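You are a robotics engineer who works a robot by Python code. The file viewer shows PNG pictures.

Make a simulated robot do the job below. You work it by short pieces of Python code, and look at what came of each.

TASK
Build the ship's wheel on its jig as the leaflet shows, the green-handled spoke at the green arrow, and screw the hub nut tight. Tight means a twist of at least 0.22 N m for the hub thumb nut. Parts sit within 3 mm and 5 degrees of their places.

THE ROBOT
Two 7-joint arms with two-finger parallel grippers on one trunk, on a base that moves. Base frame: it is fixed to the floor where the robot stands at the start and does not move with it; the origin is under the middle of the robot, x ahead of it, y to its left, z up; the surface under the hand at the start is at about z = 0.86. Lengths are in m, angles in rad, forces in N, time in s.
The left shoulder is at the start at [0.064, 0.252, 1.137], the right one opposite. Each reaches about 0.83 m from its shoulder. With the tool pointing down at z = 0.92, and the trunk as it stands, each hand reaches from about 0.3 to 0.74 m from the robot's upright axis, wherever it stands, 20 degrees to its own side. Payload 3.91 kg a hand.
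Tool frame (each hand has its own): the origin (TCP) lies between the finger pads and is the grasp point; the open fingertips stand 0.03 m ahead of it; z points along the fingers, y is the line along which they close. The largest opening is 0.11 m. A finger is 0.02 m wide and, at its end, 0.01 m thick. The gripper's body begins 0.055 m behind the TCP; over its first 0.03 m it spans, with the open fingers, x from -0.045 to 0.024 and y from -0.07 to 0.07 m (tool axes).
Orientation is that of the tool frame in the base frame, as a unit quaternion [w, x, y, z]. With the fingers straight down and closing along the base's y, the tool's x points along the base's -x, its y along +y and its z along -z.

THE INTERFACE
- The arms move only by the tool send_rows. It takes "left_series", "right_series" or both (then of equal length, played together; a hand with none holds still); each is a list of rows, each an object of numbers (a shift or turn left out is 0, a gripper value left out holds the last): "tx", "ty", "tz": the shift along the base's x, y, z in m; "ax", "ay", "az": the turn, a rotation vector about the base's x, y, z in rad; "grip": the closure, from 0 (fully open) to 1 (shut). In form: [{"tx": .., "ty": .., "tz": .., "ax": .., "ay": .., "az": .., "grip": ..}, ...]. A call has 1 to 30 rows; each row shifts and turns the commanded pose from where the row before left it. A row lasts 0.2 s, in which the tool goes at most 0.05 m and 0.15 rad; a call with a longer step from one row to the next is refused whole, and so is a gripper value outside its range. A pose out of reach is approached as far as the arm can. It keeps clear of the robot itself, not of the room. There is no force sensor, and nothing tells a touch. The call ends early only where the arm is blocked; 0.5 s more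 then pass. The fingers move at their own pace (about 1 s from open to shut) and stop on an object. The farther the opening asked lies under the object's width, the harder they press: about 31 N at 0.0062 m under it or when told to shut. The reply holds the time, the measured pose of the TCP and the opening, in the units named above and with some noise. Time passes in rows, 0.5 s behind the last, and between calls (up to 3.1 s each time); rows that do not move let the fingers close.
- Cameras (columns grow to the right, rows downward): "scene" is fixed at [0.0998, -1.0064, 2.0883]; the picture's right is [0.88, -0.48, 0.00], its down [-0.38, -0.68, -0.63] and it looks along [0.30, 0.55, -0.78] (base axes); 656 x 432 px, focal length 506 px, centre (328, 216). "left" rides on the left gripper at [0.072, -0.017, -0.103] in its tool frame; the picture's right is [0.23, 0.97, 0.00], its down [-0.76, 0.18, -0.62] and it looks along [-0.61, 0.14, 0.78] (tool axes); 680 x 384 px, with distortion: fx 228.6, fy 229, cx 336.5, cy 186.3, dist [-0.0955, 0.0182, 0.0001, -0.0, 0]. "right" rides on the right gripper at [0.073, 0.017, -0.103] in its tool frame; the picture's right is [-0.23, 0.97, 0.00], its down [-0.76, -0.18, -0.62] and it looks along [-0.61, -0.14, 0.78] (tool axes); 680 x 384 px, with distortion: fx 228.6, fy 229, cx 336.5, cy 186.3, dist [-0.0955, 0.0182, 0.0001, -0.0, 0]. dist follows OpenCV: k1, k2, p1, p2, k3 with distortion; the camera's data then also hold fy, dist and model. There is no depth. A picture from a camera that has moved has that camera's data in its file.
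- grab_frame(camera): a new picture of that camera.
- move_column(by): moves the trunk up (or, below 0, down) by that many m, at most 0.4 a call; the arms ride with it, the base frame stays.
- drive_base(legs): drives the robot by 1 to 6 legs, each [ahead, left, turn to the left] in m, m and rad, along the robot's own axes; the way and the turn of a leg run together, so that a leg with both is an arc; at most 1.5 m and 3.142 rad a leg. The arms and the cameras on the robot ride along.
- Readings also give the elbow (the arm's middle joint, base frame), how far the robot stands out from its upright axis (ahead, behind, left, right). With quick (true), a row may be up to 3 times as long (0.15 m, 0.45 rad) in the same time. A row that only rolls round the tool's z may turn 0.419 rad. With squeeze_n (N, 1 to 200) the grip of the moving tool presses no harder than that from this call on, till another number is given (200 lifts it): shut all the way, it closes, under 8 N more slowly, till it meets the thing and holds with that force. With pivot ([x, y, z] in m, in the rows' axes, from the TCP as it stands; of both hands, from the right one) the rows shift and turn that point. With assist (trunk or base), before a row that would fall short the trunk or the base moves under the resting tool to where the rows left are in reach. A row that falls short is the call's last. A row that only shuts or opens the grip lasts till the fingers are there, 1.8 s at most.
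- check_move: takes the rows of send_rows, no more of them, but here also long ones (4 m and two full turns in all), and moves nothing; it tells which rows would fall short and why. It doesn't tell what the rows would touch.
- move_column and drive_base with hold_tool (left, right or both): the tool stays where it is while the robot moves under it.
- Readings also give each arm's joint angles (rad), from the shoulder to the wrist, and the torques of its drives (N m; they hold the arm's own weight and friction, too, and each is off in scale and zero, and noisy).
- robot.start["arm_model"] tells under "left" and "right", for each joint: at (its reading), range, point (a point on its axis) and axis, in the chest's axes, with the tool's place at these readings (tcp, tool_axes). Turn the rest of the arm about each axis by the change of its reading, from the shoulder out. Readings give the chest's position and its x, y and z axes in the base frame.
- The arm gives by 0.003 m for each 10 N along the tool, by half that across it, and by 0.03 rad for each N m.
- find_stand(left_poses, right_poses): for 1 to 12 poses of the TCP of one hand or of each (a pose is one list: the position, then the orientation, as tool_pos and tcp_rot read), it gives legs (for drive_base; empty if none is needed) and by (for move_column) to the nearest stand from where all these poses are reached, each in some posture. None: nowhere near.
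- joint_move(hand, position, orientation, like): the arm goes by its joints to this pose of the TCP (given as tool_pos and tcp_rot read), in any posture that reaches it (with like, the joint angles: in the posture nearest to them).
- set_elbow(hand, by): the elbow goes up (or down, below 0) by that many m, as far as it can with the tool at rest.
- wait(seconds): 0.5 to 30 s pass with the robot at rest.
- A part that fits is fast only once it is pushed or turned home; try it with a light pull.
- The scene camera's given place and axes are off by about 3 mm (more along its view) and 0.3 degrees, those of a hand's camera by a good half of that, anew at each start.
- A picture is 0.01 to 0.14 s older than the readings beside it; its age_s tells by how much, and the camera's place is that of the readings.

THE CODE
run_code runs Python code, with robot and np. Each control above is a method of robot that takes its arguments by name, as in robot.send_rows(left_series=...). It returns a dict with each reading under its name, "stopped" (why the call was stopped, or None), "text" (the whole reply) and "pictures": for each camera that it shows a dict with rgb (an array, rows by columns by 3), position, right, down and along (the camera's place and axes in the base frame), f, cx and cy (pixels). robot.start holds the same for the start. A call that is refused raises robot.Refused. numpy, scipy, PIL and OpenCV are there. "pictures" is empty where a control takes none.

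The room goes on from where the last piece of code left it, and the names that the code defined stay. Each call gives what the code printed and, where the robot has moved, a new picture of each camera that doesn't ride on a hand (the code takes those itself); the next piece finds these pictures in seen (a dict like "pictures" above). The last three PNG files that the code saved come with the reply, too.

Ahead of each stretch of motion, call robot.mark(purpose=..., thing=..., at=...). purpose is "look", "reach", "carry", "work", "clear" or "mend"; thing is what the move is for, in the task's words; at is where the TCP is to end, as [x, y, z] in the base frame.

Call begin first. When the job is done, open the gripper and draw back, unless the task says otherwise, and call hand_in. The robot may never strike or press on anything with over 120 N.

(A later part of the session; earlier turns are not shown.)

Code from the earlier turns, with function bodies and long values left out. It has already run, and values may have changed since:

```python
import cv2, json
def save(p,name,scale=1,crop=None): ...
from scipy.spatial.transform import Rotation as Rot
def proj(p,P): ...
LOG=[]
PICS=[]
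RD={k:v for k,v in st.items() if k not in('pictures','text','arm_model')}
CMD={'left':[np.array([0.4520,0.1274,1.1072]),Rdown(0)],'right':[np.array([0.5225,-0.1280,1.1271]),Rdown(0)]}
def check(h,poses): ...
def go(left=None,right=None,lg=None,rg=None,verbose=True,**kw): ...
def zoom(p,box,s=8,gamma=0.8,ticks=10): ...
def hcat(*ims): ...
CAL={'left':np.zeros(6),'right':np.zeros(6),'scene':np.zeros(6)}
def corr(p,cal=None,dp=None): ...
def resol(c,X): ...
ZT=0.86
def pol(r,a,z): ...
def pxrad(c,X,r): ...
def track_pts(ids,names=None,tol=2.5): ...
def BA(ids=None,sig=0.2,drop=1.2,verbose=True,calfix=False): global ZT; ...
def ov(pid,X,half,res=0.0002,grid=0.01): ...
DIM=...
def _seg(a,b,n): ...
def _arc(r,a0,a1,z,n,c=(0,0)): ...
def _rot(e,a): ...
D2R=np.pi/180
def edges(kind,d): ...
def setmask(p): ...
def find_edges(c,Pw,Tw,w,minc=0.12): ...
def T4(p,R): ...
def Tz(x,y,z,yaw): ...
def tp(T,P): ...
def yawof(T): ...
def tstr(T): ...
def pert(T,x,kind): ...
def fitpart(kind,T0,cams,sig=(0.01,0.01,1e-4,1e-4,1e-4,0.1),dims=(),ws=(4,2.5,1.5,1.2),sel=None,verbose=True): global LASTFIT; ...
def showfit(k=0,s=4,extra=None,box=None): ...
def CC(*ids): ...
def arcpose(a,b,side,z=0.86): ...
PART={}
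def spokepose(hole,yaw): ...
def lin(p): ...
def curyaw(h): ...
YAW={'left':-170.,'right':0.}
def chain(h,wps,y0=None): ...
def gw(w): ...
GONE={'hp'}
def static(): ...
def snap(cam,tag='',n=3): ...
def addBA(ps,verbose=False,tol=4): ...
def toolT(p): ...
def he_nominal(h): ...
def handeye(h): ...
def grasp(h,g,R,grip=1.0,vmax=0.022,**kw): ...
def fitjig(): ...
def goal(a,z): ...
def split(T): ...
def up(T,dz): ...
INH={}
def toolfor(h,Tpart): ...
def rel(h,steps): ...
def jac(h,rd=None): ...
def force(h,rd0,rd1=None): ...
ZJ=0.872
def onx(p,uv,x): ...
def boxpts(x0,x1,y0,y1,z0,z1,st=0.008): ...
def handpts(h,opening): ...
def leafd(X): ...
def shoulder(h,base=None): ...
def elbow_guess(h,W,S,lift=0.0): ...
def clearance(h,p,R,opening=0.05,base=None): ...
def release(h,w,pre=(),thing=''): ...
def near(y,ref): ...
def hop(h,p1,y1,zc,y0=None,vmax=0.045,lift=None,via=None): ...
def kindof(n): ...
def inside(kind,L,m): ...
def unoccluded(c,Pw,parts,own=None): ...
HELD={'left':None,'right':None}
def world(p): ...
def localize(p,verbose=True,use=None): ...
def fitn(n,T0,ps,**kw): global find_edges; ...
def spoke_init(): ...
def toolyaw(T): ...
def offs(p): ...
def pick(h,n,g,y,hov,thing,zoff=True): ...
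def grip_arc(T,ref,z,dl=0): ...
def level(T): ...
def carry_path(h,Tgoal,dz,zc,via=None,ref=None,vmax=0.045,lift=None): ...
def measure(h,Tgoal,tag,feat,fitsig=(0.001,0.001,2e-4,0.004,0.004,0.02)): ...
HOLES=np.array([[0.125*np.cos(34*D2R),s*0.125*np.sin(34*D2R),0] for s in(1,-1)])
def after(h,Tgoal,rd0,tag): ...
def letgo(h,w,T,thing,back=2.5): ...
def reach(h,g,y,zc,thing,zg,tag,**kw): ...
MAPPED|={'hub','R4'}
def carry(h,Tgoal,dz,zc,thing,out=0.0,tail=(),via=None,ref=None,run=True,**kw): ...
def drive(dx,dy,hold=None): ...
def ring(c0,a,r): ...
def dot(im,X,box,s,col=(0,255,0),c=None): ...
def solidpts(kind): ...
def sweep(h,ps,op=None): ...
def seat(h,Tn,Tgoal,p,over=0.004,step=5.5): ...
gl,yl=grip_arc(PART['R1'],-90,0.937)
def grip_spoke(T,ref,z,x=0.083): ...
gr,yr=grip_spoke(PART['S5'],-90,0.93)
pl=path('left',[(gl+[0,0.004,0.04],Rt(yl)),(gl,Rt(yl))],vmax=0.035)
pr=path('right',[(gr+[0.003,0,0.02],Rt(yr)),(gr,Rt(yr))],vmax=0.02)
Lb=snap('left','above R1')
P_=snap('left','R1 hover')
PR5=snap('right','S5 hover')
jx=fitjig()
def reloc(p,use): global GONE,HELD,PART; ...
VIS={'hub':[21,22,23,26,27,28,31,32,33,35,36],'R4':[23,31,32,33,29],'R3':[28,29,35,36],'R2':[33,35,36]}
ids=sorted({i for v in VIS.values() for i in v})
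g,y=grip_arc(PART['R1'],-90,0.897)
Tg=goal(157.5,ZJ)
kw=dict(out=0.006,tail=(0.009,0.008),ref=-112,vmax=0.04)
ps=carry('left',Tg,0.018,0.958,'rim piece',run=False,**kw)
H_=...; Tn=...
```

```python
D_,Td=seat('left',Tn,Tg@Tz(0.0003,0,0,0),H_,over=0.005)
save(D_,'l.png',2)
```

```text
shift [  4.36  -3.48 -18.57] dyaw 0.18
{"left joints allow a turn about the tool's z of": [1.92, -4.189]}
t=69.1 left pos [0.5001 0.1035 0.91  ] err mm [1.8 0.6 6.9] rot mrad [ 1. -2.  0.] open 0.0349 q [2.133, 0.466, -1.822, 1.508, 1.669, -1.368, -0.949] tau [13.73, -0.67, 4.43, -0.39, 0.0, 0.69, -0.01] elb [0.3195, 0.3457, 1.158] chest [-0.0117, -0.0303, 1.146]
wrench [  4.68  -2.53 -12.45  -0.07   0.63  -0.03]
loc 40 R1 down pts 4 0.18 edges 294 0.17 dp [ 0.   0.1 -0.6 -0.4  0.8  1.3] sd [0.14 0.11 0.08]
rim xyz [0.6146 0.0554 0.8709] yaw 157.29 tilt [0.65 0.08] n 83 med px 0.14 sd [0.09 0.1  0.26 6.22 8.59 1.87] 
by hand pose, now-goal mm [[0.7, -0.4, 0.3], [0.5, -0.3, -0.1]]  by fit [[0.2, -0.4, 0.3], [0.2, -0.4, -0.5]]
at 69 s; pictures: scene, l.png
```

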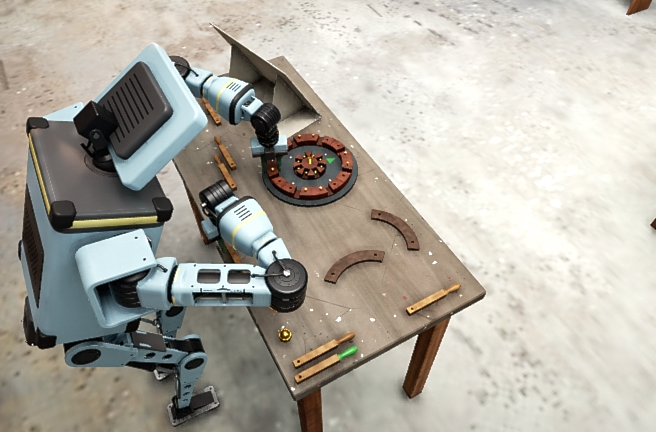

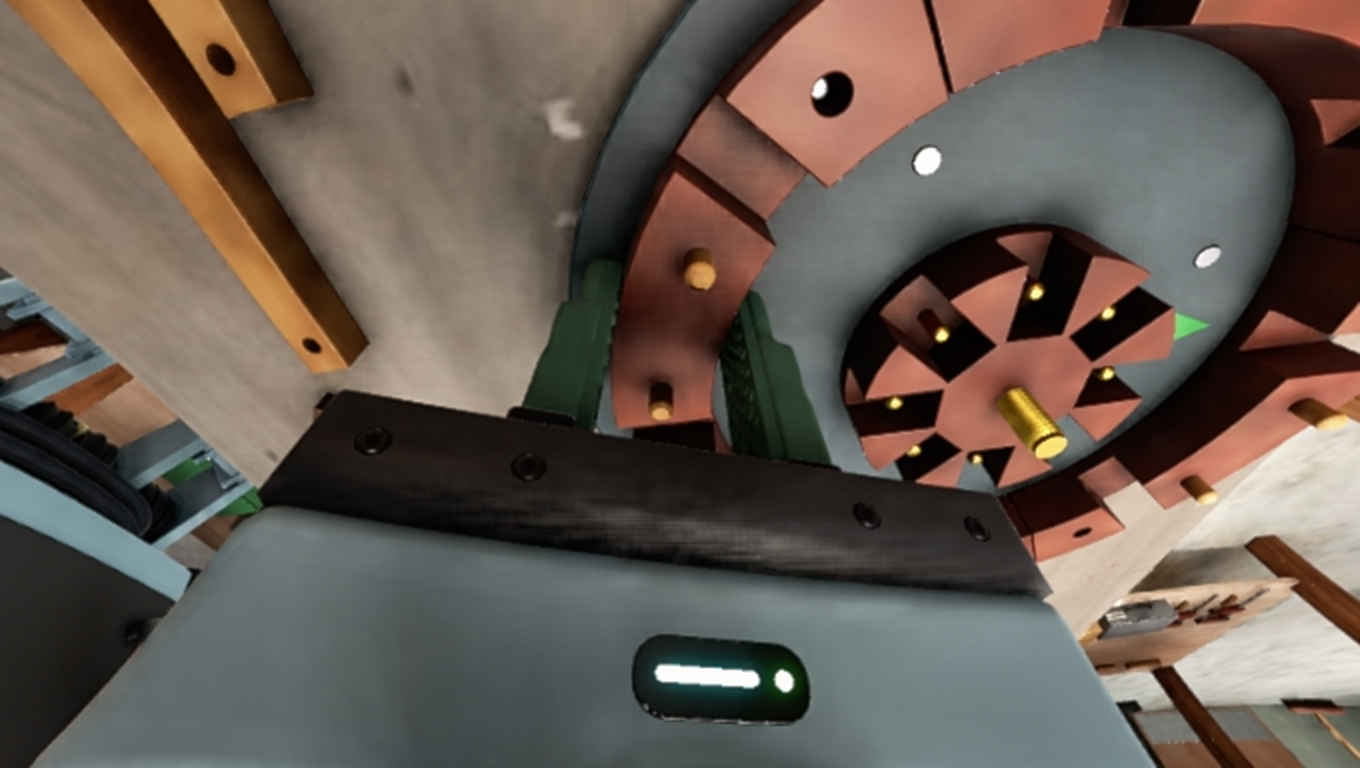

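```python
F_=letgo('left',0.046,level(Td),'rim piece',back=4)
PART['R1']=fitn('R1',Tg,[F_],sig=(0.001,0.001,3e-4,1e-4,1e-4,0.01));MAPPED.add('R1')
for n in('R2','R4','hub'): fitn(n,PART[n],[F_],sig=(0.001,0.001,1e-4,1e-4,1e-4,0.01));print('   map',tstr(PART[n]))
for n in('S4','S3'): PART[n]=fitn(n,PART[n],[Lb,PICS[9],PICS[0],PICS[36]],dims=('w','x0','x1'))
for n in('S1','S2'): PART[n]=fitn(n,PART[n],[PICS[0],PICS[3]])
def reach(h,g,y,zc,thing,zg,tag,w=None,**kw):
    ps=hop(h,g,y,zc,**kw);t=check(h,ps);sw=sweep(h,ps);cl=[clearance(h,a,b,0.046) for a,b in ps]
    print(len(ps),t,sw,{k:min(c[k] for c in cl) for k in('hand','wrist','fore')});assert 'every row' in t and not any(m<1 for _,m,_ in sw)
    robot.mark(purpose='reach',thing=thing,at=[float(g[0]),float(g[1]),zg]);go(**{h:ps,h[0]+'g':None if w is None else [None]*3+[gw(w)]});YAW[h]=y
    p=snap(h,tag);localize(p);return p
g,y=grip_spoke(PART['S4'],-90,0.925)
P_=reach('left',g,y,0.958,'spoke',0.8945,'S4 hover',w=0.030,vmax=0.035)
print(tstr(PART['S4']));PART['S4']=fitn('S4',PART['S4'],[P_],ws=(6,4,2.5,1.5,1.2))
save(P_,'l.png',2);save(showfit(0,3),'a.png')
```

```text
{"left joints allow a turn about the tool's z of": [1.92, -4.189]}
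t=70.0 left pos [0.499  0.1019 0.9059] err mm [ 0.7 -1.  -1.2] rot mrad [2. 1. 0.] open 0.0456 q [2.131, 0.466, -1.824, 1.511, 1.667, -1.367, -0.944] tau [20.23, 0.71, 7.06, -0.29, -0.02, 0.05, -0.02] elb [0.3184, 0.3445, 1.1587] chest [-0.0103, -0.0305, 1.145]
loc 41 R1 free pts 4 0.18 edges 290 0.17 dp [-0.3  1.2 -1.6 -0.2  0.6 -0.4] sd [0.14 0.11 0.09]
rim xyz [0.6153 0.0559 0.872 ] yaw 157.60 tilt [0. 0.] n 102 med px 0.22 sd [0.06 0.07 0.16 0.1  0.1  1.33] 
rim xyz [0.6143 0.0562 0.8716] yaw 66.93 tilt [-0. -0.] n 30 med px 0.11 sd [0.1  0.06 0.1  0.1  0.1  1.65] 
   map xyz [0.6141 0.0563 0.8716] yaw 67.01 tilt [-0. -0.]
rim xyz [0.6142 0.0564 0.8716] yaw -112.28 tilt [0. 0.] n 1 med px 0.09 sd [0.98 0.83 0.1  0.1  0.1  8.58] 
   map xyz [0.6145 0.0562 0.8716] yaw -112.38 tilt [0. 0.]
hub xyz [0.6144 0.0557 0.8725] yaw 0.29 tilt [-0.  0.] n 166 med px 0.12 sd [0.09 0.09 0.08 0.1  0.1  1.25] 
   map xyz [0.6145 0.0556 0.8725] yaw 0.27 tilt [-0.  0.]
spoke xyz [0.3598 0.0679 0.8597] yaw 89.72 tilt [-0. -0.] n 294 med px 0.15 sd [0.07 0.18 0.09 0.1  0.1  1.54] {'w': np.float64(0.0087), 'x0': np.float64(0.02828), 'x1': np.float64(0.14713)}
spoke xyz [0.3935 0.1561 0.8599] yaw 89.22 tilt [-0. -0.] n 349 med px 0.10 sd [0.07 0.13 0.08 0.1  0.1  1.24] {'w': np.float64(0.00874), 'x0': np.float64(0.02752), 'x1': np.float64(0.1473)}
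spoke xyz [0.4324 0.3879 0.8597] yaw 89.66 tilt [-0. -0.] n 189 med px 0.09 sd [0.08 0.2  0.1  0.1  0.1  2.21] 
spoke xyz [0.2824 0.3444 0.8597] yaw 92.73 tilt [ 0. -0.] n 136 med px 0.12 sd [0.06 0.23 0.1  0.1  0.1  1.61] 
8 every row is in reach [(0, 6.0, ['R1']), (1, 6.0, ['R1'])] {'hand': 0.112, 'wrist': 0.145, 'fore': 0.134}
{"left joints allow a turn about the tool's z of": [2.618, -3.142]}
t=72.0 left pos [0.3614 0.1515 0.9258] err mm [1.2 0.6 0.8] rot mrad [-0. -6. -4.] open 0.0299 q [2.246, 0.785, -1.883, 2.143, 1.6, -1.353, -0.246] tau [14.48, -1.31, 6.54, 0.1, -0.08, 0.12, -0.13] elb [0.2609, 0.434, 1.1829] chest [-0.0103, -0.0313, 1.1452]
loc 42 S4 hover pts 6 0.17 edges 428 0.24 dp [ 0.   1.3  1.  -0.5  0.  -1.9] sd [0.13 0.17 0.19]
xyz [0.3598 0.0679 0.8597] yaw 89.72 tilt [-0. -0.]
spoke xyz [0.3601 0.0676 0.8597] yaw 89.81 tilt [-0. -0.] n 72 med px 0.24 sd [0.07 0.12 0.1  0.1  0.1  1.76]
at 72 s; pictures: scene, l.png, a.png
```

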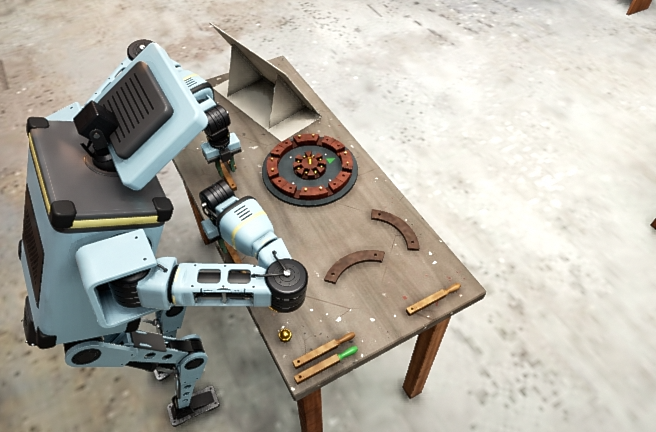

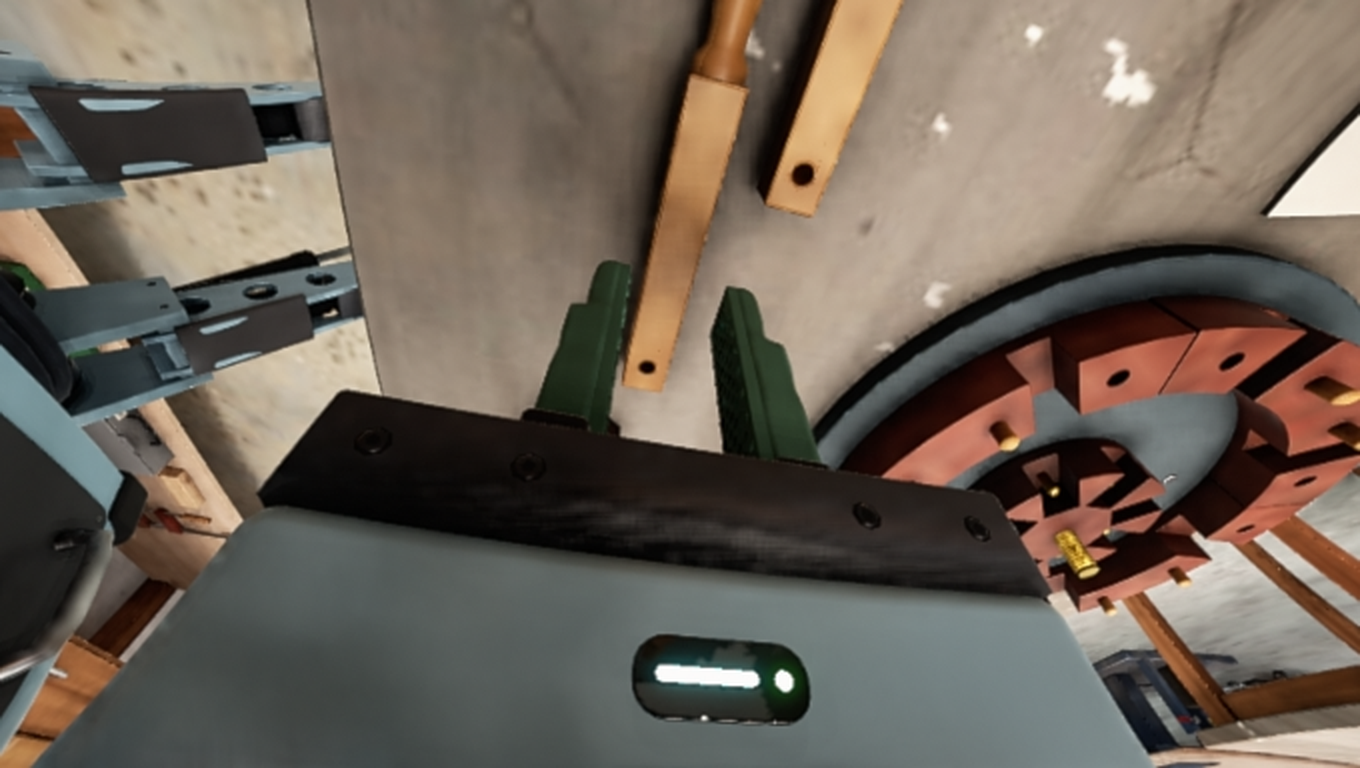

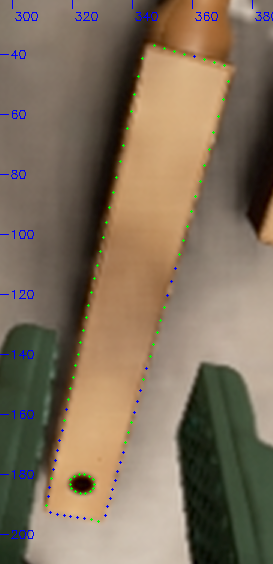

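```python
RIMAT={67.5:'R2',157.5:'R1',247.5:'R4',337.5:'R3'}
def slot_goal(a):
    m=[k for k in RIMAT if abs((a-k+180)%360-180)<23][0];s=(a-m+180)%360-180
    b=tp(PART[RIMAT[m]],[0.125*np.cos(s*D2R),0.125*np.sin(s*D2R),0]);pn=tp(PART['hub'],[0.04*np.cos(a*D2R),0.04*np.sin(a*D2R),0])
    y=np.arctan2(*(b-pn)[[1,0]]);return Tz(pn[0]-0.04*np.cos(y),pn[1]-0.04*np.sin(y),ZJ+0.008,np.degrees(y))
SF=np.array([[0.04,0,0],[0.125,0,0]])
DIM['spoke'].update(x0=0.0278,x1=0.1474,w=0.0088,h=0.0177)
g,y=grip_spoke(PART['S4'],-90,0.8945)
Q_=pick('left','S4',g,y,P_,'spoke');im1=showfit(0,3)
Tg=slot_goal(225);print(tstr(Tg))
kw=dict(tail=(0.007,0.006),ref=45)
ps=carry('left',Tg,0.0225,0.968,'spoke',run=False,**kw);sw=sweep('left',ps);print(sw)
if not any(m<1.6 for _,m,_ in sw):
    carry('left',Tg,0.0225,0.968,'spoke',**kw)
    H_,Tn=measure('left',Tg,'S4 over',SF)
    save(H_,'l.png',2);save(hcat(im1,showfit(0,3)),'a.png')
```

```text
offset [0.4 0.9 0.3] [ 0.  -4.2 -2.8]
{"left joints allow a turn about the tool's z of": [2.618, -3.142]}
t=73.4 left pos [0.3612 0.1506 0.8948] err mm [1.1 1.  0.4] rot mrad [-0. -3.  0.] open 0.0173 q [2.201, 0.768, -1.929, 2.129, 1.536, -1.302, -0.223] tau [15.28, -0.54, 6.86, 0.39, 0.05, -0.04, -0.03] elb [0.2671, 0.4315, 1.1672] chest [-0.0102, -0.0312, 1.1449]
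loc 43 S4 held pts 4 0.10 edges 316 0.26 dp [ 0.6  1.9  0.4 -0.3  0.8  0.2] sd [0.13 0.14 0.2 ]
spoke xyz [0.3617 0.0679 0.8599] yaw 90.28 tilt [0.   0.03] n 55 med px 0.16 sd [0.09 0.09 0.19 1.9  2.   2.01] 
before xyz [0.3601 0.0676 0.8597] yaw 89.81 tilt [-0. -0.]
grip point in tool [ 2.61  0.71 17.22] xyz [-0.0824  0.0011  0.0351] yaw -0.31 tilt [0.06 0.2 ] tool xyz [0.3605 0.1503 0.8951] yaw 89.98 tilt [0.2  0.03]
xyz [0.6148 0.0553 0.88  ] yaw -135.26 tilt [ 0. -0.]
22 yaw 44.4 [ 0.5568 -0.0032  0.9377] every row is in reach {'hand': 0.168, 'wrist': 0.194, 'fore': 0.156} reach 0.593
[(21, 6.0, ['hub', 'R4'])]
22 yaw 44.4 [ 0.5568 -0.0032  0.9377] every row is in reach {'hand': 0.168, 'wrist': 0.194, 'fore': 0.156} reach 0.593
{"left joints allow a turn about the tool's z of": [4.538, -1.396]}
t=78.3 left pos [ 0.5594 -0.0027  0.9392] err mm [2.6 0.5 1.5] rot mrad [ 1. -2. -0.] open 0.0173 q [2.199, 0.051, -1.925, 0.974, 1.901, -1.379, 1.641] tau [21.13, 0.81, 5.66, -2.13, -0.07, 0.09, -0.14] elb [0.3405, 0.2103, 1.176] chest [-0.0103, -0.0296, 1.1444]
loc 44 S4 over pts 14 0.08 edges 312 0.24 dp [-0.7 -0.8 -0.1  0.3  0.6 -0.1] sd [0.14 0.09 0.12]
spoke xyz [0.6171 0.0534 0.9037] yaw -135.46 tilt [-0.26  0.12] n 56 med px 0.17 sd [0.08 0.09 0.16 3.63 3.59 1.83] 
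slip mm [[-0.07, -0.39, -0.03], [-0.07, -0.13, -0.03]]
feature error mm (goal-now) [[-2.21, 1.78, -23.62], [-2.0, 1.57, -23.46]] dyaw 0.20
at 78 s; pictures: scene, l.png, a.png
```

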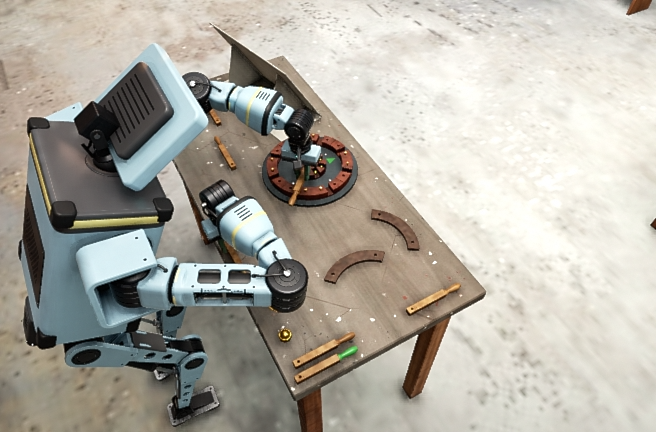

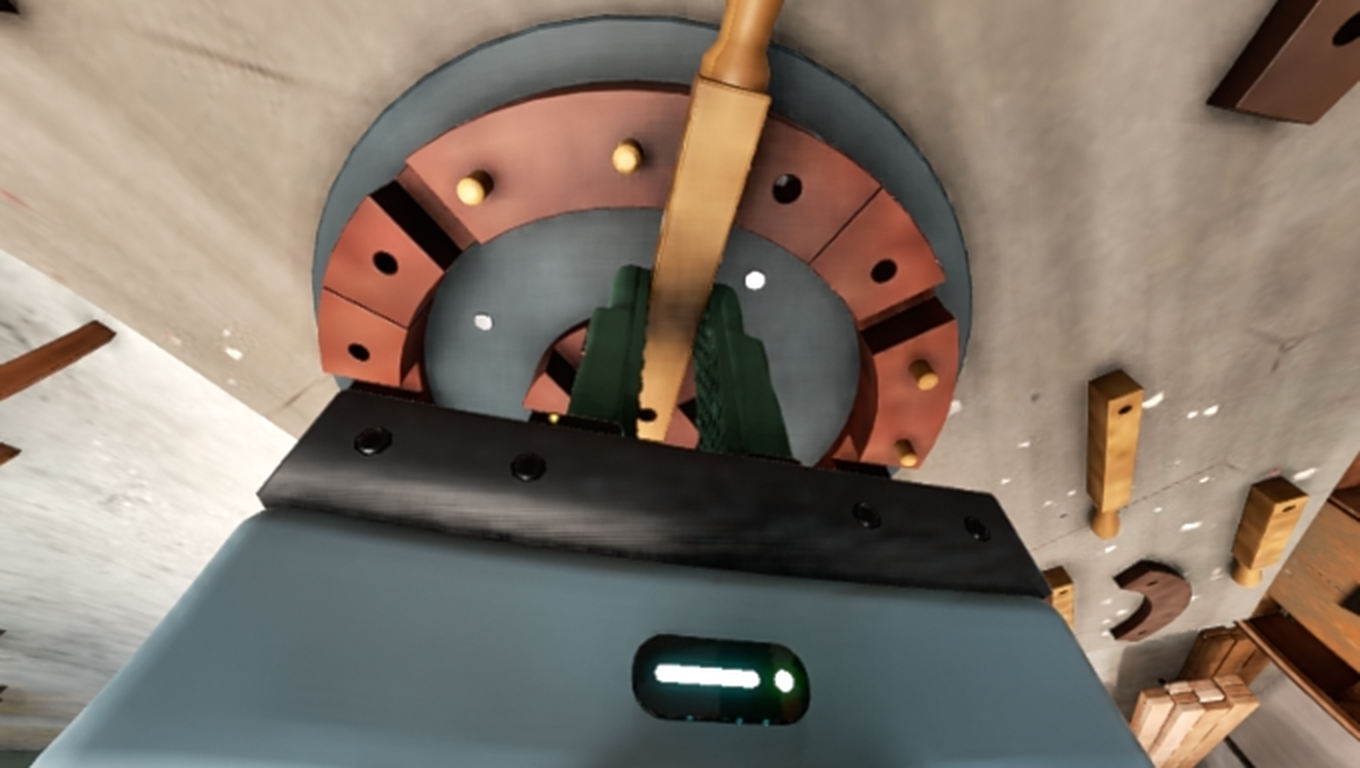

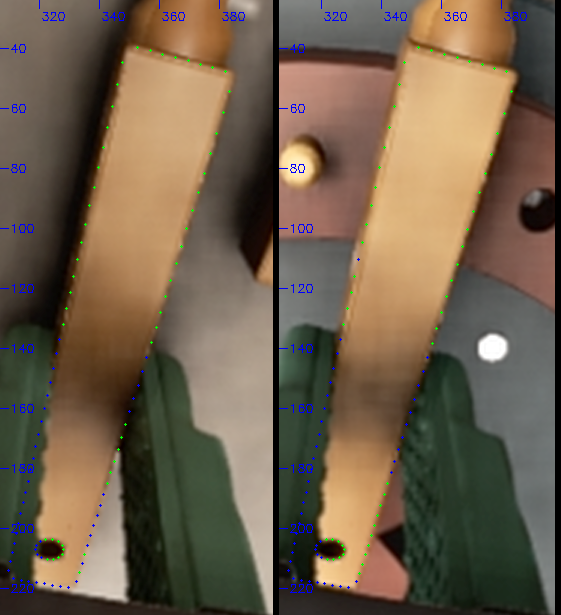

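```python
def overlay(p,T,kind,box,s=8,more=()):
    im=zoom(p,box,s,ticks=20);c_=corr(p);P,_=edges(kind,DIM[kind])
    for X,col in [(tp(T,P),(0,255,0))]+list(more):
        for q in proj(c_,X):
            if np.abs(q).max()<3000: cv2.circle(im,(int(round((q[0]-box[0])*s)),int(round((q[1]-box[1])*s))),1,col,-1)
    return im
box=(305,25,400,225)
P,_=edges('rim',DIM['rim'])
save(hcat(overlay(Q_,toolT(Q_)@INH['left'],'spoke',box,7),overlay(H_,toolT(H_)@INH['left'],'spoke',box,7,[(tp(PART['R4'],P),(0,255,255))])),'a.png')
```

```text
at 78 s; pictures: a.png
```

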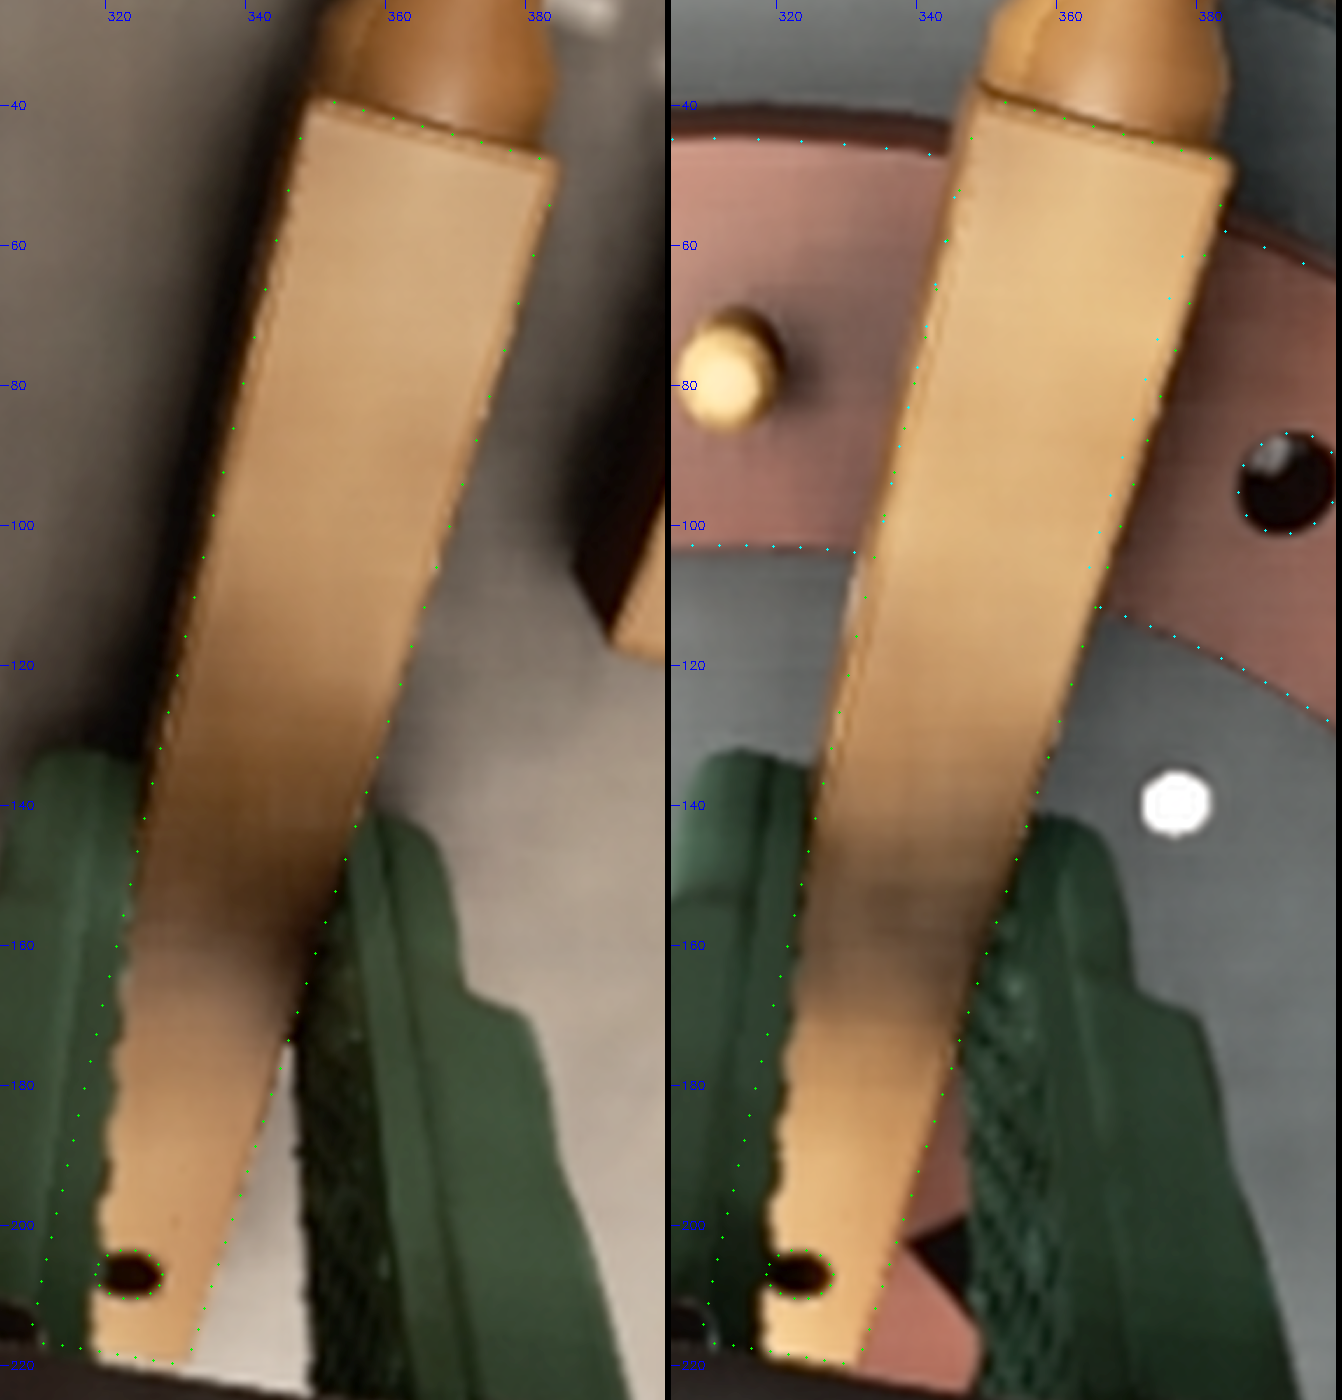

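```python
def blend(Ta,Tb,f=0.5,c0=(0.085,0,0)):
    pa,pb=tp(Ta,c0),tp(Tb,c0);Ra,Rb=Rot.from_matrix(Ta[:3,:3]),Rot.from_matrix(Tb[:3,:3]);R=Rot.from_rotvec((Rb*Ra.inv()).as_rotvec()*f)*Ra
    return T4(pa+(pb-pa)*f-R.apply(c0),R)
Tn=blend(toolT(H_)@INH['left'],Tn);INH['left']=np.linalg.inv(toolT(H_))@Tn
D_,Td=seat('left',Tn,Tg,H_,over=0.003,step=5.0)
save(D_,'l.png',2)
```

```text
shift [ -1.99   1.6  -23.53] dyaw 0.11
{"left joints allow a turn about the tool's z of": [4.538, -1.396]}
t=80.0 left pos [ 0.5569 -0.0021  0.9133] err mm [ 2.1 -0.5  2.1] rot mrad [-2. -1. -2.] open 0.0173 q [2.159, 0.056, -1.932, 0.984, 1.871, -1.346, 1.651] tau [17.47, 0.96, 4.43, -0.84, 0.09, 0.14, -0.1] elb [0.3405, 0.2127, 1.1642] chest [-0.0102, -0.031, 1.1434]
wrench [-5.84  2.74 -5.89 -0.67 -1.02  0.04]
loc 45 S4 down pts 14 0.13 edges 259 0.25 dp [-0.4 -1.4 -0.8  1.9  1.3 -1.1] sd [0.12 0.08 0.11]
spoke xyz [0.615  0.0547 0.88  ] yaw -135.53 tilt [-0.78  0.  ] n 52 med px 0.14 sd [ 0.08  0.11  0.4  16.09 12.79  1.7 ] 
by hand pose, now-goal mm [[-0.2, -0.5, -0.4], [-0.3, -0.4, -0.5]]  by fit [[0.1, -0.5, -0.4], [-0.2, -0.2, -1.2]]
at 80 s; pictures: scene, l.png
```

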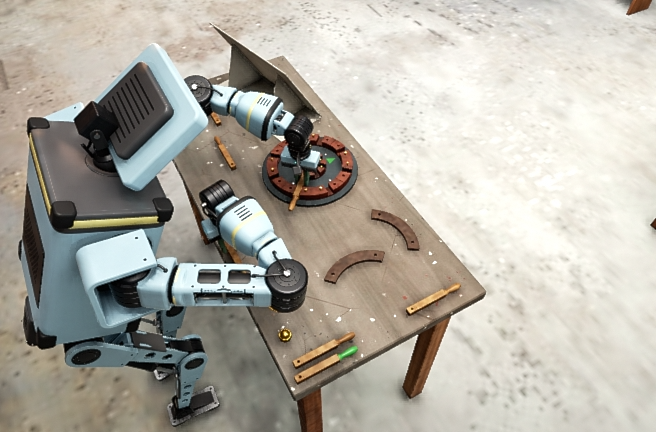

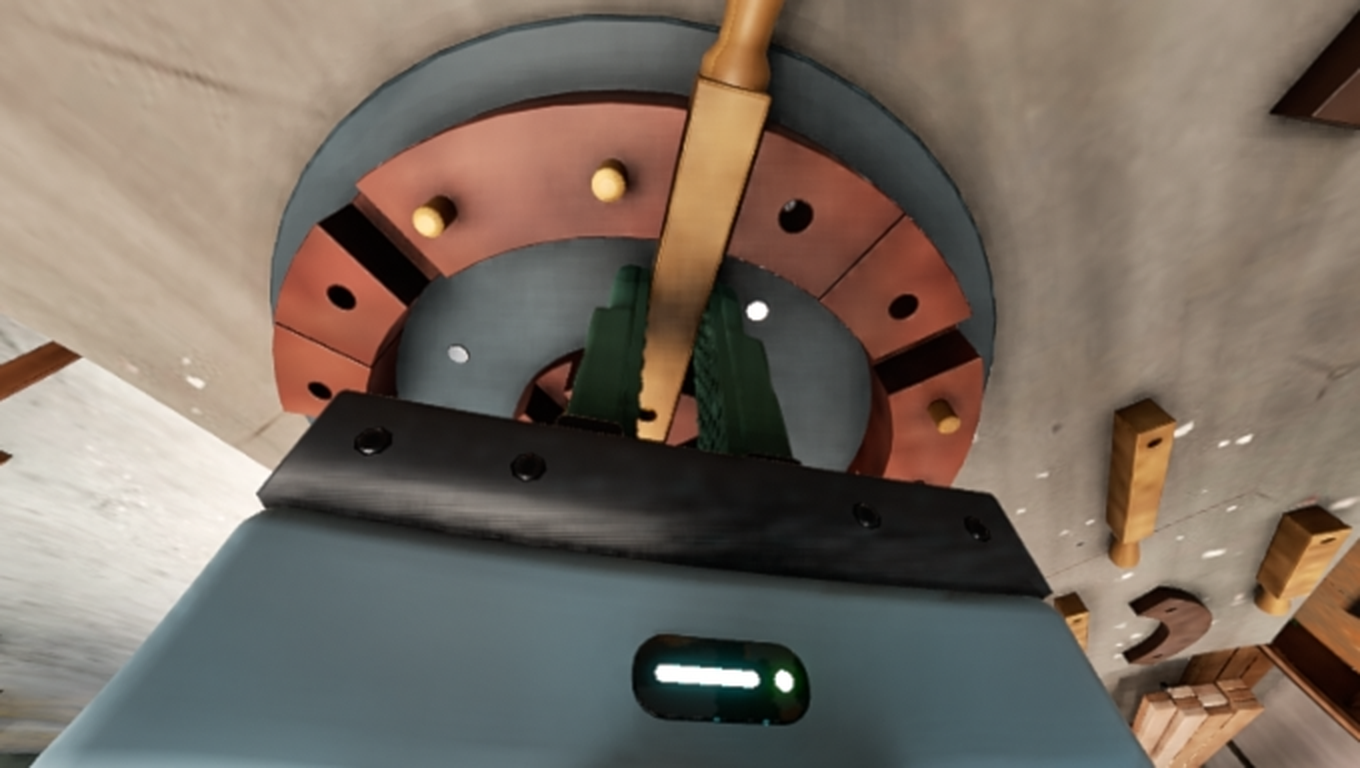

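```python
rd0=LOG[-2]
robot.mark(purpose='work',thing='spoke',at=CMD['left'][0].tolist())
go(left=rel('left',[(0,0,-3),(0,0,-3)]));q1,T1=after('left',Tg,rd0,'S4 press')
go(left=rel('left',[(0,0,6),(0,0,5.5)]));q2,T2=after('left',Tg,rd0,'S4 pull')
for n in('R4','hub'): fitn(n,PART[n],[q2],sig=(0.002,0.002,3e-3,1e-2,1e-2,0.01));print('   map',tstr(PART[n]))
```

```text
{"left joints allow a turn about the tool's z of": [4.538, -1.396]}
t=80.5 left pos [ 0.5569 -0.0021  0.9133] err mm [ 2.1 -0.5  8.1] rot mrad [-1. -3. -2.] open 0.0173 q [2.155, 0.054, -1.929, 0.977, 1.869, -1.347, 1.648] tau [11.47, -0.08, 2.26, -0.44, -0.1, 0.55, -0.02] elb [0.3402, 0.2124, 1.1624] chest [-0.0117, -0.0303, 1.1436]
wrench [ -0.16  -1.3  -17.51  -0.09  -0.37   0.12]
loc 46 S4 press pts 14 0.12 edges 258 0.24 dp [-0.4 -1.3 -0.7  1.4  0.9 -1.2] sd [0.12 0.07 0.11]
spoke xyz [0.615  0.0546 0.8799] yaw -135.50 tilt [-0.72  0.06] n 53 med px 0.16 sd [ 0.08  0.11  0.41 16.08 12.96  1.67] 
by hand pose, now-goal mm [[-0.2, -0.6, -0.5], [-0.3, -0.5, -0.6]]  by fit [[0.1, -0.6, -0.4], [-0.1, -0.3, -1.1]]
{"left joints allow a turn about the tool's z of": [4.538, -1.396]}
t=81.3 left pos [ 0.5553 -0.0021  0.9175] err mm [ 0.5 -0.5  0.8] rot mrad [ 1. -2. -4.] open 0.0173 q [2.162, 0.058, -1.923, 0.988, 1.866, -1.354, 1.653] tau [22.07, 1.18, 5.75, -1.52, 0.12, 0.09, -0.15] elb [0.3415, 0.2126, 1.1646] chest [-0.0104, -0.0298, 1.1436]
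wrench [-6.33  3.35  1.85 -0.75 -1.06 -0.01]
loc 47 S4 pull pts 14 0.08 edges 261 0.23 dp [ 2.3 -0.8 -0.   1.2  0.8 -0.5] sd [0.12 0.08 0.11]
spoke xyz [0.6151 0.0546 0.8825] yaw -135.59 tilt [-0.63  0.01] n 52 med px 0.15 sd [ 0.08  0.11  0.4  16.08 12.87  1.74] 
by hand pose, now-goal mm [[-0.2, -0.5, 2.2], [-0.3, -0.4, 2.0]]  by fit [[0.1, -0.6, 2.2], [-0.2, -0.2, 1.5]]
rim xyz [0.6147 0.0561 0.8716] yaw -112.48 tilt [-0.28  0.05] n 150 med px 0.20 sd [0.15 0.08 0.22 6.16 3.8  1.33] 
   map xyz [0.6145 0.0562 0.8716] yaw -112.38 tilt [0. 0.]
numpy/_core/fromnumeric.py:3860: RuntimeWarning: Mean of empty slice.
  return _methods._mean(a, axis=axis, dtype=dtype,
numpy/_core/_methods.py:144: RuntimeWarning: invalid value encountered in scalar divide
  ret = ret.dtype.type(ret / rcount)
hub xyz [0.6145 0.0556 0.8725] yaw 0.27 tilt [-0.  0.] n 0 med px nan sd [ 2.  2.  3. 10. 10. 10.] 
   map xyz [0.6145 0.0556 0.8725] yaw 0.27 tilt [-0.  0.]
at 81 s; pictures: scene
```

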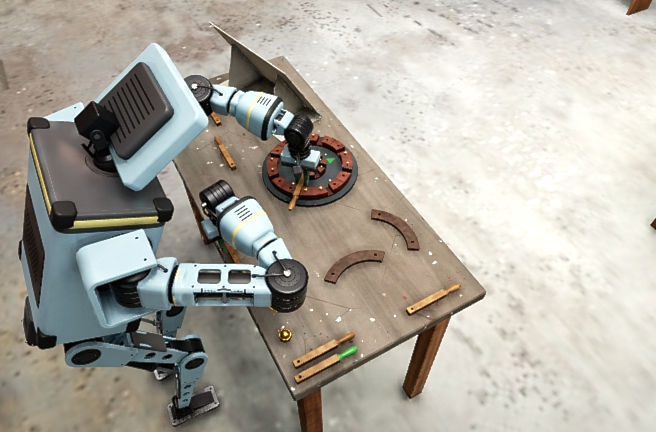

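```python
import warnings;warnings.filterwarnings('ignore')
def spoke_free(h,Tg,Td,back=2.0):
    n=HELD[h];p=letgo(h,0.030,level(Td),'spoke',back=back)
    PART[n]=fitn(n,Tz(Td[0,3],Td[1,3],ZJ+0.008,yawof(Td)),[p],sig=(0.001,0.001,1e-3,1e-3,0.01,0.01));print('free, now-goal',np.round((tp(PART[n],SF)-tp(Tg,SF))*1000,1).tolist());return p
def spoke_pick(h,n,ref,zc=0.962,w=None,hov=None,thing='spoke',**kw):
    if hov is None:
        g,y=grip_spoke(PART[n],ref,0.925);hov=reach(h,g,y,zc,thing,0.8945,n+' hover',w=w,**kw)
    T0=PART[n];PART[n]=fitn(n,T0,[hov],ws=(6,4,2.5,1.5,1.2));nn=sum(m[2].sum() for m in LASTFIT[2])
    sh=np.abs(tp(PART[n],SF)-tp(T0,SF)).max();print('moved %.1f mm'%(sh*1000));save(hov,'hov.png',1.5)
    assert sh<0.003 and nn>45,'look first'
    g,y=grip_spoke(PART[n],ref,0.8945);q=pick(h,n,g,y,hov,thing);assert 0.016<RD[h+'_opening']<0.019
    return q
def spoke_carry(h,a,ref,zc=0.968,thing='spoke',**kw):
    Tg=slot_goal(a);kw=dict(tail=(0.007,0.006),ref=ref,**kw)
    ps=carry(h,Tg,0.0225,zc,thing,run=False,**kw);sw=sweep(h,ps);print(sw);assert not any(m<1.6 for _,m,_ in sw)
    assert min(min(list(clearance(h,a_,b_,0.03).values())[:3]) for a_,b_ in ps)>0.012
    carry(h,Tg,0.0225,zc,thing,**kw)
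    H,Tn=measure(h,Tg,HELD[h]+' over',SF);Tn=blend(toolT(H)@INH[h],Tn);INH[h]=np.linalg.inv(toolT(H))@Tn
    save(H,'over.png',1.5);return Tg,H,Tn
F_=spoke_free('left',Tg,Td,back=-3.5)
Q_=spoke_pick('left','S3',-90);im1=showfit(0,3)
Tg,H_,Tn=spoke_carry('left',180,0);save(hcat(im1,showfit(0,3)),'a.png')
```

```text
{"left joints allow a turn about the tool's z of": [4.538, -1.396]}
t=82.0 left pos [ 0.5577 -0.0035  0.9148] err mm [ 2.9 -1.9  1.6] rot mrad [ 1. -2. -4.] open 0.0304 q [2.155, 0.054, -1.923, 0.979, 1.862, -1.351, 1.649] tau [21.56, 1.68, 5.33, -1.38, 0.01, 0.16, -0.07] elb [0.3389, 0.2094, 1.1592] chest [-0.0104, -0.0299, 1.1437]
loc 48 S4 free pts 13 0.12 edges 284 0.23 dp [ 0.7 -1.1 -0.4  1.3  1.   0.2] sd [0.11 0.07 0.11]
spoke xyz [0.6149 0.0547 0.8798] yaw -135.47 tilt [-0.39 -0.  ] n 78 med px 0.11 sd [0.06 0.08 0.26 1.   6.23 1.28] 
free, now-goal [[0.0, -0.5, -0.4], [-0.2, -0.2, -0.8]]
20 every row is in reach [(0, 6.0, ['S4'])] {'hand': 0.134, 'wrist': 0.153, 'fore': 0.14}
{"left joints allow a turn about the tool's z of": [2.443, -3.491]}
t=86.5 left pos [0.3954 0.2397 0.9249] err mm [ 0.8  0.6 -0.1] rot mrad [ 1. -1.  2.] open 0.0304 q [2.279, 0.981, -1.925, 2.037, 1.618, -1.372, -0.552] tau [13.76, -1.86, 6.67, -0.2, 0.06, 0.03, -0.12] elb [0.2147, 0.4817, 1.1741] chest [-0.0104, -0.0298, 1.1435]
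loc 49 S3 hover pts 9 0.13 edges 195 0.22 dp [ 0.1  0.2 -0.4 -0.4 -0.6  0.5] sd [0.14 0.16 0.2 ]
spoke xyz [0.3937 0.1563 0.8599] yaw 89.19 tilt [-0. -0.] n 87 med px 0.27 sd [0.07 0.09 0.09 0.1  0.1  1.86] 
moved 0.3 mm
offset [0.1 0.  0.4] [-1.1 -2.7  3.5]
{"left joints allow a turn about the tool's z of": [2.443, -3.491]}
t=87.8 left pos [0.3956 0.2388 0.8953] err mm [ 0.8 -0.5  1. ] rot mrad [ 3. -0.  1.] open 0.0171 q [2.217, 0.972, -1.943, 2.021, 1.562, -1.325, -0.553] tau [14.52, -1.3, 7.02, 0.89, -0.02, 0.09, -0.09] elb [0.2163, 0.4791, 1.1609] chest [-0.0103, -0.0298, 1.1435]
loc 50 S3 held pts 7 0.07 edges 186 0.22 dp [-0.7 -0.4 -0.4 -0.3  0.3 -1. ] sd [0.13 0.14 0.17]
spoke xyz [0.3952 0.1564 0.8597] yaw 89.44 tilt [ 0. -0.] n 55 med px 0.19 sd [0.08 0.1  0.2  1.91 2.   2.14] 
before xyz [0.3937 0.1563 0.8599] yaw 89.19 tilt [-0. -0.]
grip point in tool [ 1.49  0.58 17.27] xyz [-0.0835  0.0012  0.0352] yaw -0.44 tilt [ 0.04 -0.06] tool xyz [0.3954 0.2399 0.895 ] yaw 89.00 tilt [-0.07  0.04]
16 yaw -0.7 [0.531  0.055  0.9378] every row is in reach {'hand': 0.126, 'wrist': 0.147, 'fore': 0.133} reach 0.549
[(15, 6.0, ['hub', 'R1'])]
16 yaw -0.7 [0.531  0.055  0.9378] every row is in reach {'hand': 0.126, 'wrist': 0.147, 'fore': 0.133} reach 0.549
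{"left joints allow a turn about the tool's z of": [3.84, -2.094]}
t=91.5 left pos [0.5327 0.0553 0.9374] err mm [ 1.7  0.3 -0.4] rot mrad [ 0.  4. -0.] open 0.0171 q [2.192, 0.278, -1.869, 1.271, 1.798, -1.377, 0.935] tau [20.78, 0.49, 6.75, -1.52, 0.04, 0.08, -0.15] elb [0.3316, 0.2834, 1.1797] chest [-0.0103, -0.0302, 1.1469]
loc 51 S3 over pts 8 0.25 edges 303 0.28 dp [-0.7  0.3 -0.1  1.5  1.6 -0.2] sd [0.13 0.14 0.12]
spoke xyz [0.6146 0.0546 0.9017] yaw 179.59 tilt [0.23 0.01] n 55 med px 0.15 sd [0.09 0.07 0.16 3.99 3.14 1.58] 
slip mm [[-0.01, -0.07, 0.03], [-0.01, 0.03, 0.01]]
feature error mm (goal-now) [[-0.13, 0.49, -21.9], [-0.13, 0.22, -22.24]] dyaw 0.19
at 91 s; pictures: scene, hov.png, over.png, a.png
```

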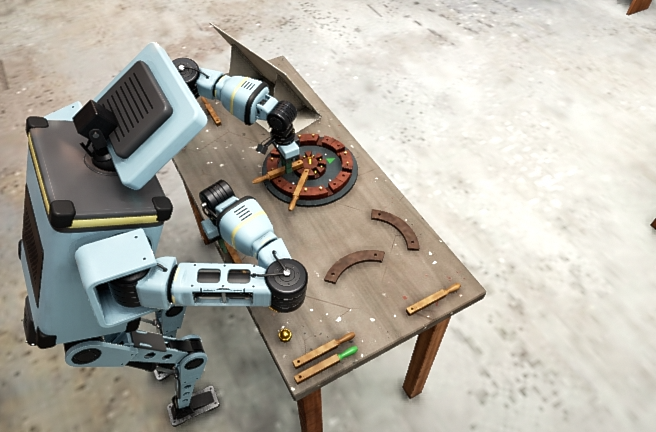

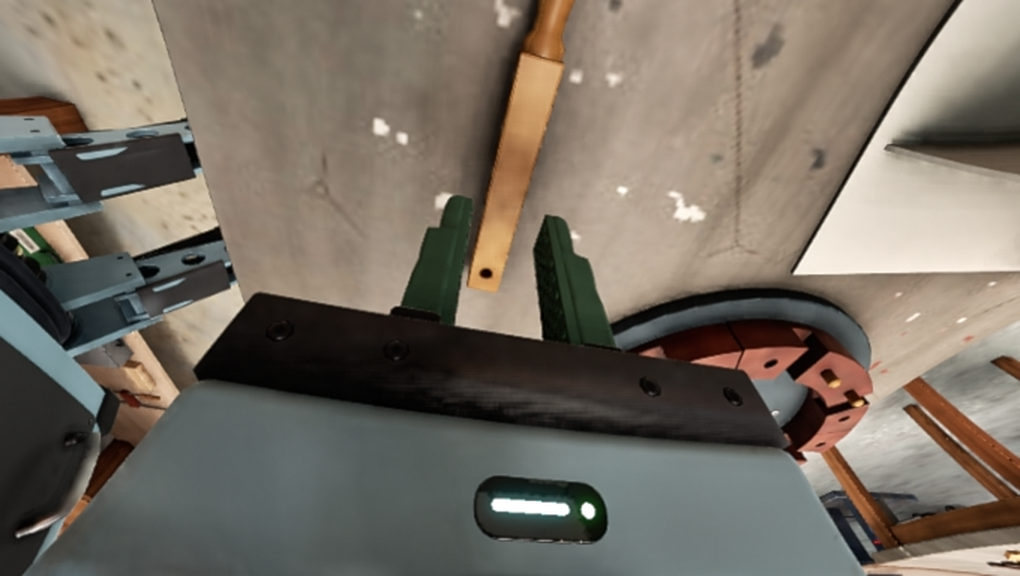

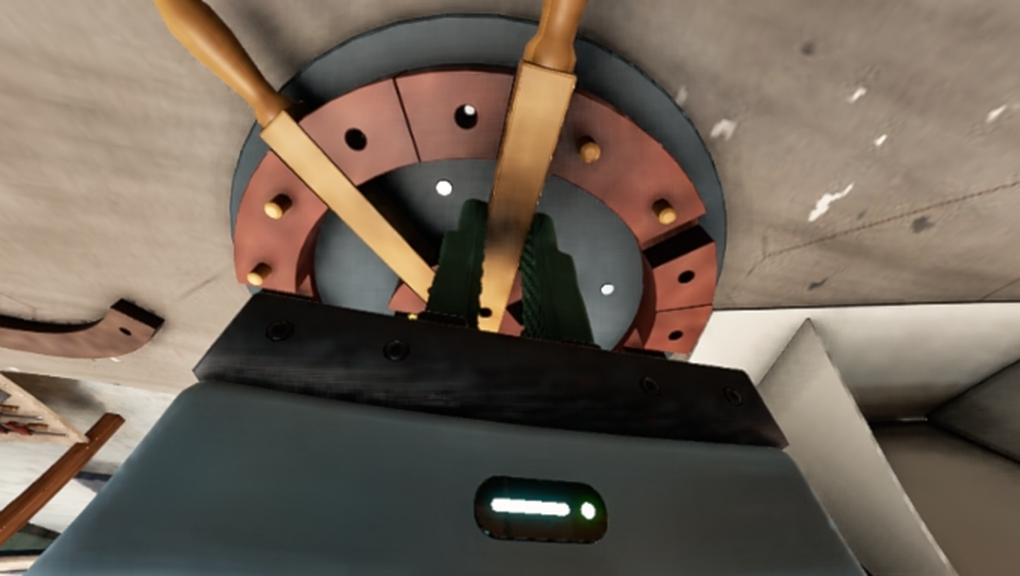

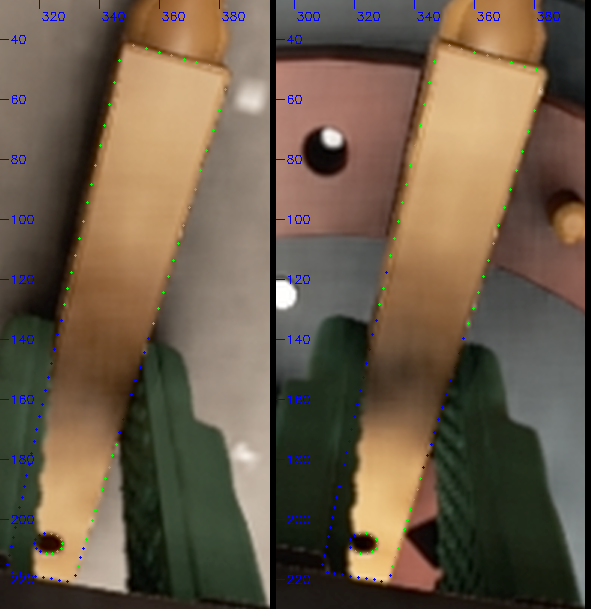

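```python
def seated(h,Tg,q,F=None):
    F=SF if F is None else F;e=(tp(toolT(q)@INH[h],F)-tp(Tg,F))*1000;save(q,'down.png',1.5);assert np.abs(e).max()<1.6,'not down'
D_,Td=seat('left',Tn,Tg,H_,over=0.004,step=5.5);seated('left',Tg,D_)
F_=spoke_free('left',Tg,Td,back=3)
Q_=spoke_pick('left','S2',-90)
Tg,H_,Tn=spoke_carry('left',135,-45)
```

```text
shift [ -0.12   0.34 -22.09] dyaw 0.15
{"left joints allow a turn about the tool's z of": [3.84, -2.094]}
t=92.8 left pos [0.5314 0.0559 0.9148] err mm [0.5 0.6 3.1] rot mrad [0. 4. 3.] open 0.0171 q [2.189, 0.269, -1.913, 1.269, 1.805, -1.333, 0.942] tau [17.39, -0.89, 6.12, -0.17, 0.1, 1.01, 0.09] elb [0.3349, 0.2825, 1.1734] chest [-0.0106, -0.0303, 1.1429]
wrench [-3.87 -1.98 -6.78 -0.39 -1.27  0.24]
loc 52 S3 down pts 8 0.27 edges 258 0.33 dp [ 0.4 -0.2 -0.8  0.1  0.7 -0.6] sd [0.11 0.14 0.11]
spoke xyz [0.6148 0.0549 0.8798] yaw 179.70 tilt [-0.08 -0.01] n 54 med px 0.10 sd [ 0.11  0.08  0.4  19.01  7.41  1.68] 
by hand pose, now-goal mm [[0.2, -0.0, -0.2], [0.2, -0.4, 0.1]]  by fit [[0.3, -0.3, -0.2], [0.3, -0.2, -0.4]]
{"left joints allow a turn about the tool's z of": [3.84, -2.094]}
t=93.6 left pos [0.5314 0.0527 0.9133] err mm [ 0.5 -2.6 -1.4] rot mrad [0. 4. 3.] open 0.0301 q [2.187, 0.265, -1.913, 1.267, 1.803, -1.332, 0.944] tau [20.91, 1.19, 6.32, -0.7, 0.06, 0.11, 0.0] elb [0.3354, 0.2809, 1.1719] chest [-0.0103, -0.0306, 1.1428]
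loc 53 S3 free pts 8 0.26 edges 290 0.32 dp [ 0.2 -1.2 -0.3  0.4  0.7 -0.7] sd [0.11 0.12 0.1 ]
spoke xyz [0.615  0.0551 0.8798] yaw 179.70 tilt [-0.37  0.  ] n 77 med px 0.13 sd [0.1  0.06 0.33 1.   6.   1.47] 
free, now-goal [[0.5, -0.1, -0.4], [0.5, 0.0, -1.0]]
14 every row is in reach [(0, 6.0, ['S3'])] {'hand': 0.12, 'wrist': 0.142, 'fore': 0.131}
{"left joints allow a turn about the tool's z of": [1.92, -4.014]}
t=96.9 left pos [0.2797 0.4279 0.9273] err mm [1.2 0.6 2.3] rot mrad [ 0. -6.  3.] open 0.0301 q [2.346, 1.7, -1.904, 2.215, 1.517, -1.562, -0.998] tau [4.86, -3.41, 6.48, 1.1, -0.14, 0.1, -0.03] elb [-0.0003, 0.5544, 1.1205] chest [-0.0101, -0.0307, 1.1424]
loc 54 S2 hover pts 3 0.17 edges 0 0.00 dp [-0.2 -0.1 -0.2 -0.  -0.1  0.2] sd [0.35 0.23 0.46]
spoke xyz [0.2828 0.3438 0.8597] yaw 92.74 tilt [ 0. -0.] n 80 med px 0.21 sd [0.07 0.11 0.1  0.1  0.1  1.85] 
moved 0.6 mm
offset [ 0.6 -0.4  1.3] [ 0.7 -3.9  3.2]
{"left joints allow a turn about the tool's z of": [1.92, -4.014]}
t=98.4 left pos [0.2801 0.4262 0.893 ] err mm [ 1.9 -0.9 -0.8] rot mrad [ 0. -6.  6.] open 0.0172 q [2.274, 1.688, -1.955, 2.206, 1.454, -1.459, -0.99] tau [5.73, -3.06, 6.98, 1.31, -0.03, 0.03, -0.05] elb [0.0007, 0.556, 1.1205] chest [-0.0101, -0.0308, 1.1424]
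loc 55 S2 held pts 3 0.21 edges 0 0.00 dp [-1.8  0.2 -1.6  0.1  0.7 -0.1] sd [0.34 0.21 0.38]
spoke xyz [0.2843 0.344  0.86  ] yaw 93.42 tilt [-0.    0.04] n 49 med px 0.22 sd [0.1  0.11 0.22 1.93 2.   2.26] 
before xyz [0.2828 0.3438 0.8597] yaw 92.74 tilt [ 0. -0.]
grip point in tool [ 2.63  0.73 15.88] xyz [-0.0824  0.0014  0.0337] yaw -0.52 tilt [0.09 0.36] tool xyz [0.2785 0.4262 0.8938] yaw 92.90 tilt [0.36 0.07]
15 yaw -46.0 [0.5558 0.1133 0.9364] every row is in reach {'hand': 0.089, 'wrist': 0.097, 'fore': 0.093} reach 0.558
[(14, 6.0, ['hub', 'R1', 'S3'])]
15 yaw -46.0 [0.5558 0.1133 0.9364] every row is in reach {'hand': 0.089, 'wrist': 0.097, 'fore': 0.093} reach 0.558
{"left joints allow a turn about the tool's z of": [2.967, -3.142]}
t=101.8 left pos [0.5575 0.1133 0.9353] err mm [ 1.7 -0.  -1.1] rot mrad [1. 2. 4.] open 0.0172 q [2.199, 0.367, -1.876, 1.218, 1.799, -1.391, 0.012] tau [21.71, 0.5, 6.84, -0.87, -0.04, 0.12, -0.01] elb [0.3264, 0.313, 1.1735] chest [-0.0098, -0.0311, 1.1426]
loc 56 S2 over pts 9 0.15 edges 304 0.21 dp [ 0.4  0.4 -0.7 -0.1  0.7 -0.7] sd [0.12 0.09 0.12]
spoke xyz [0.6147 0.0553 0.9018] yaw 134.70 tilt [0.27 0.41] n 54 med px 0.22 sd [0.09 0.08 0.17 3.67 3.71 1.67] 
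slip mm [[-0.03, -0.2, -0.19], [-0.03, 0.04, -0.02]]
feature error mm (goal-now) [[-0.51, -0.02, -21.76], [-0.29, 0.2, -21.6]] dyaw -0.22
at 102 s; pictures: scene, down.png, hov.png, over.png
```

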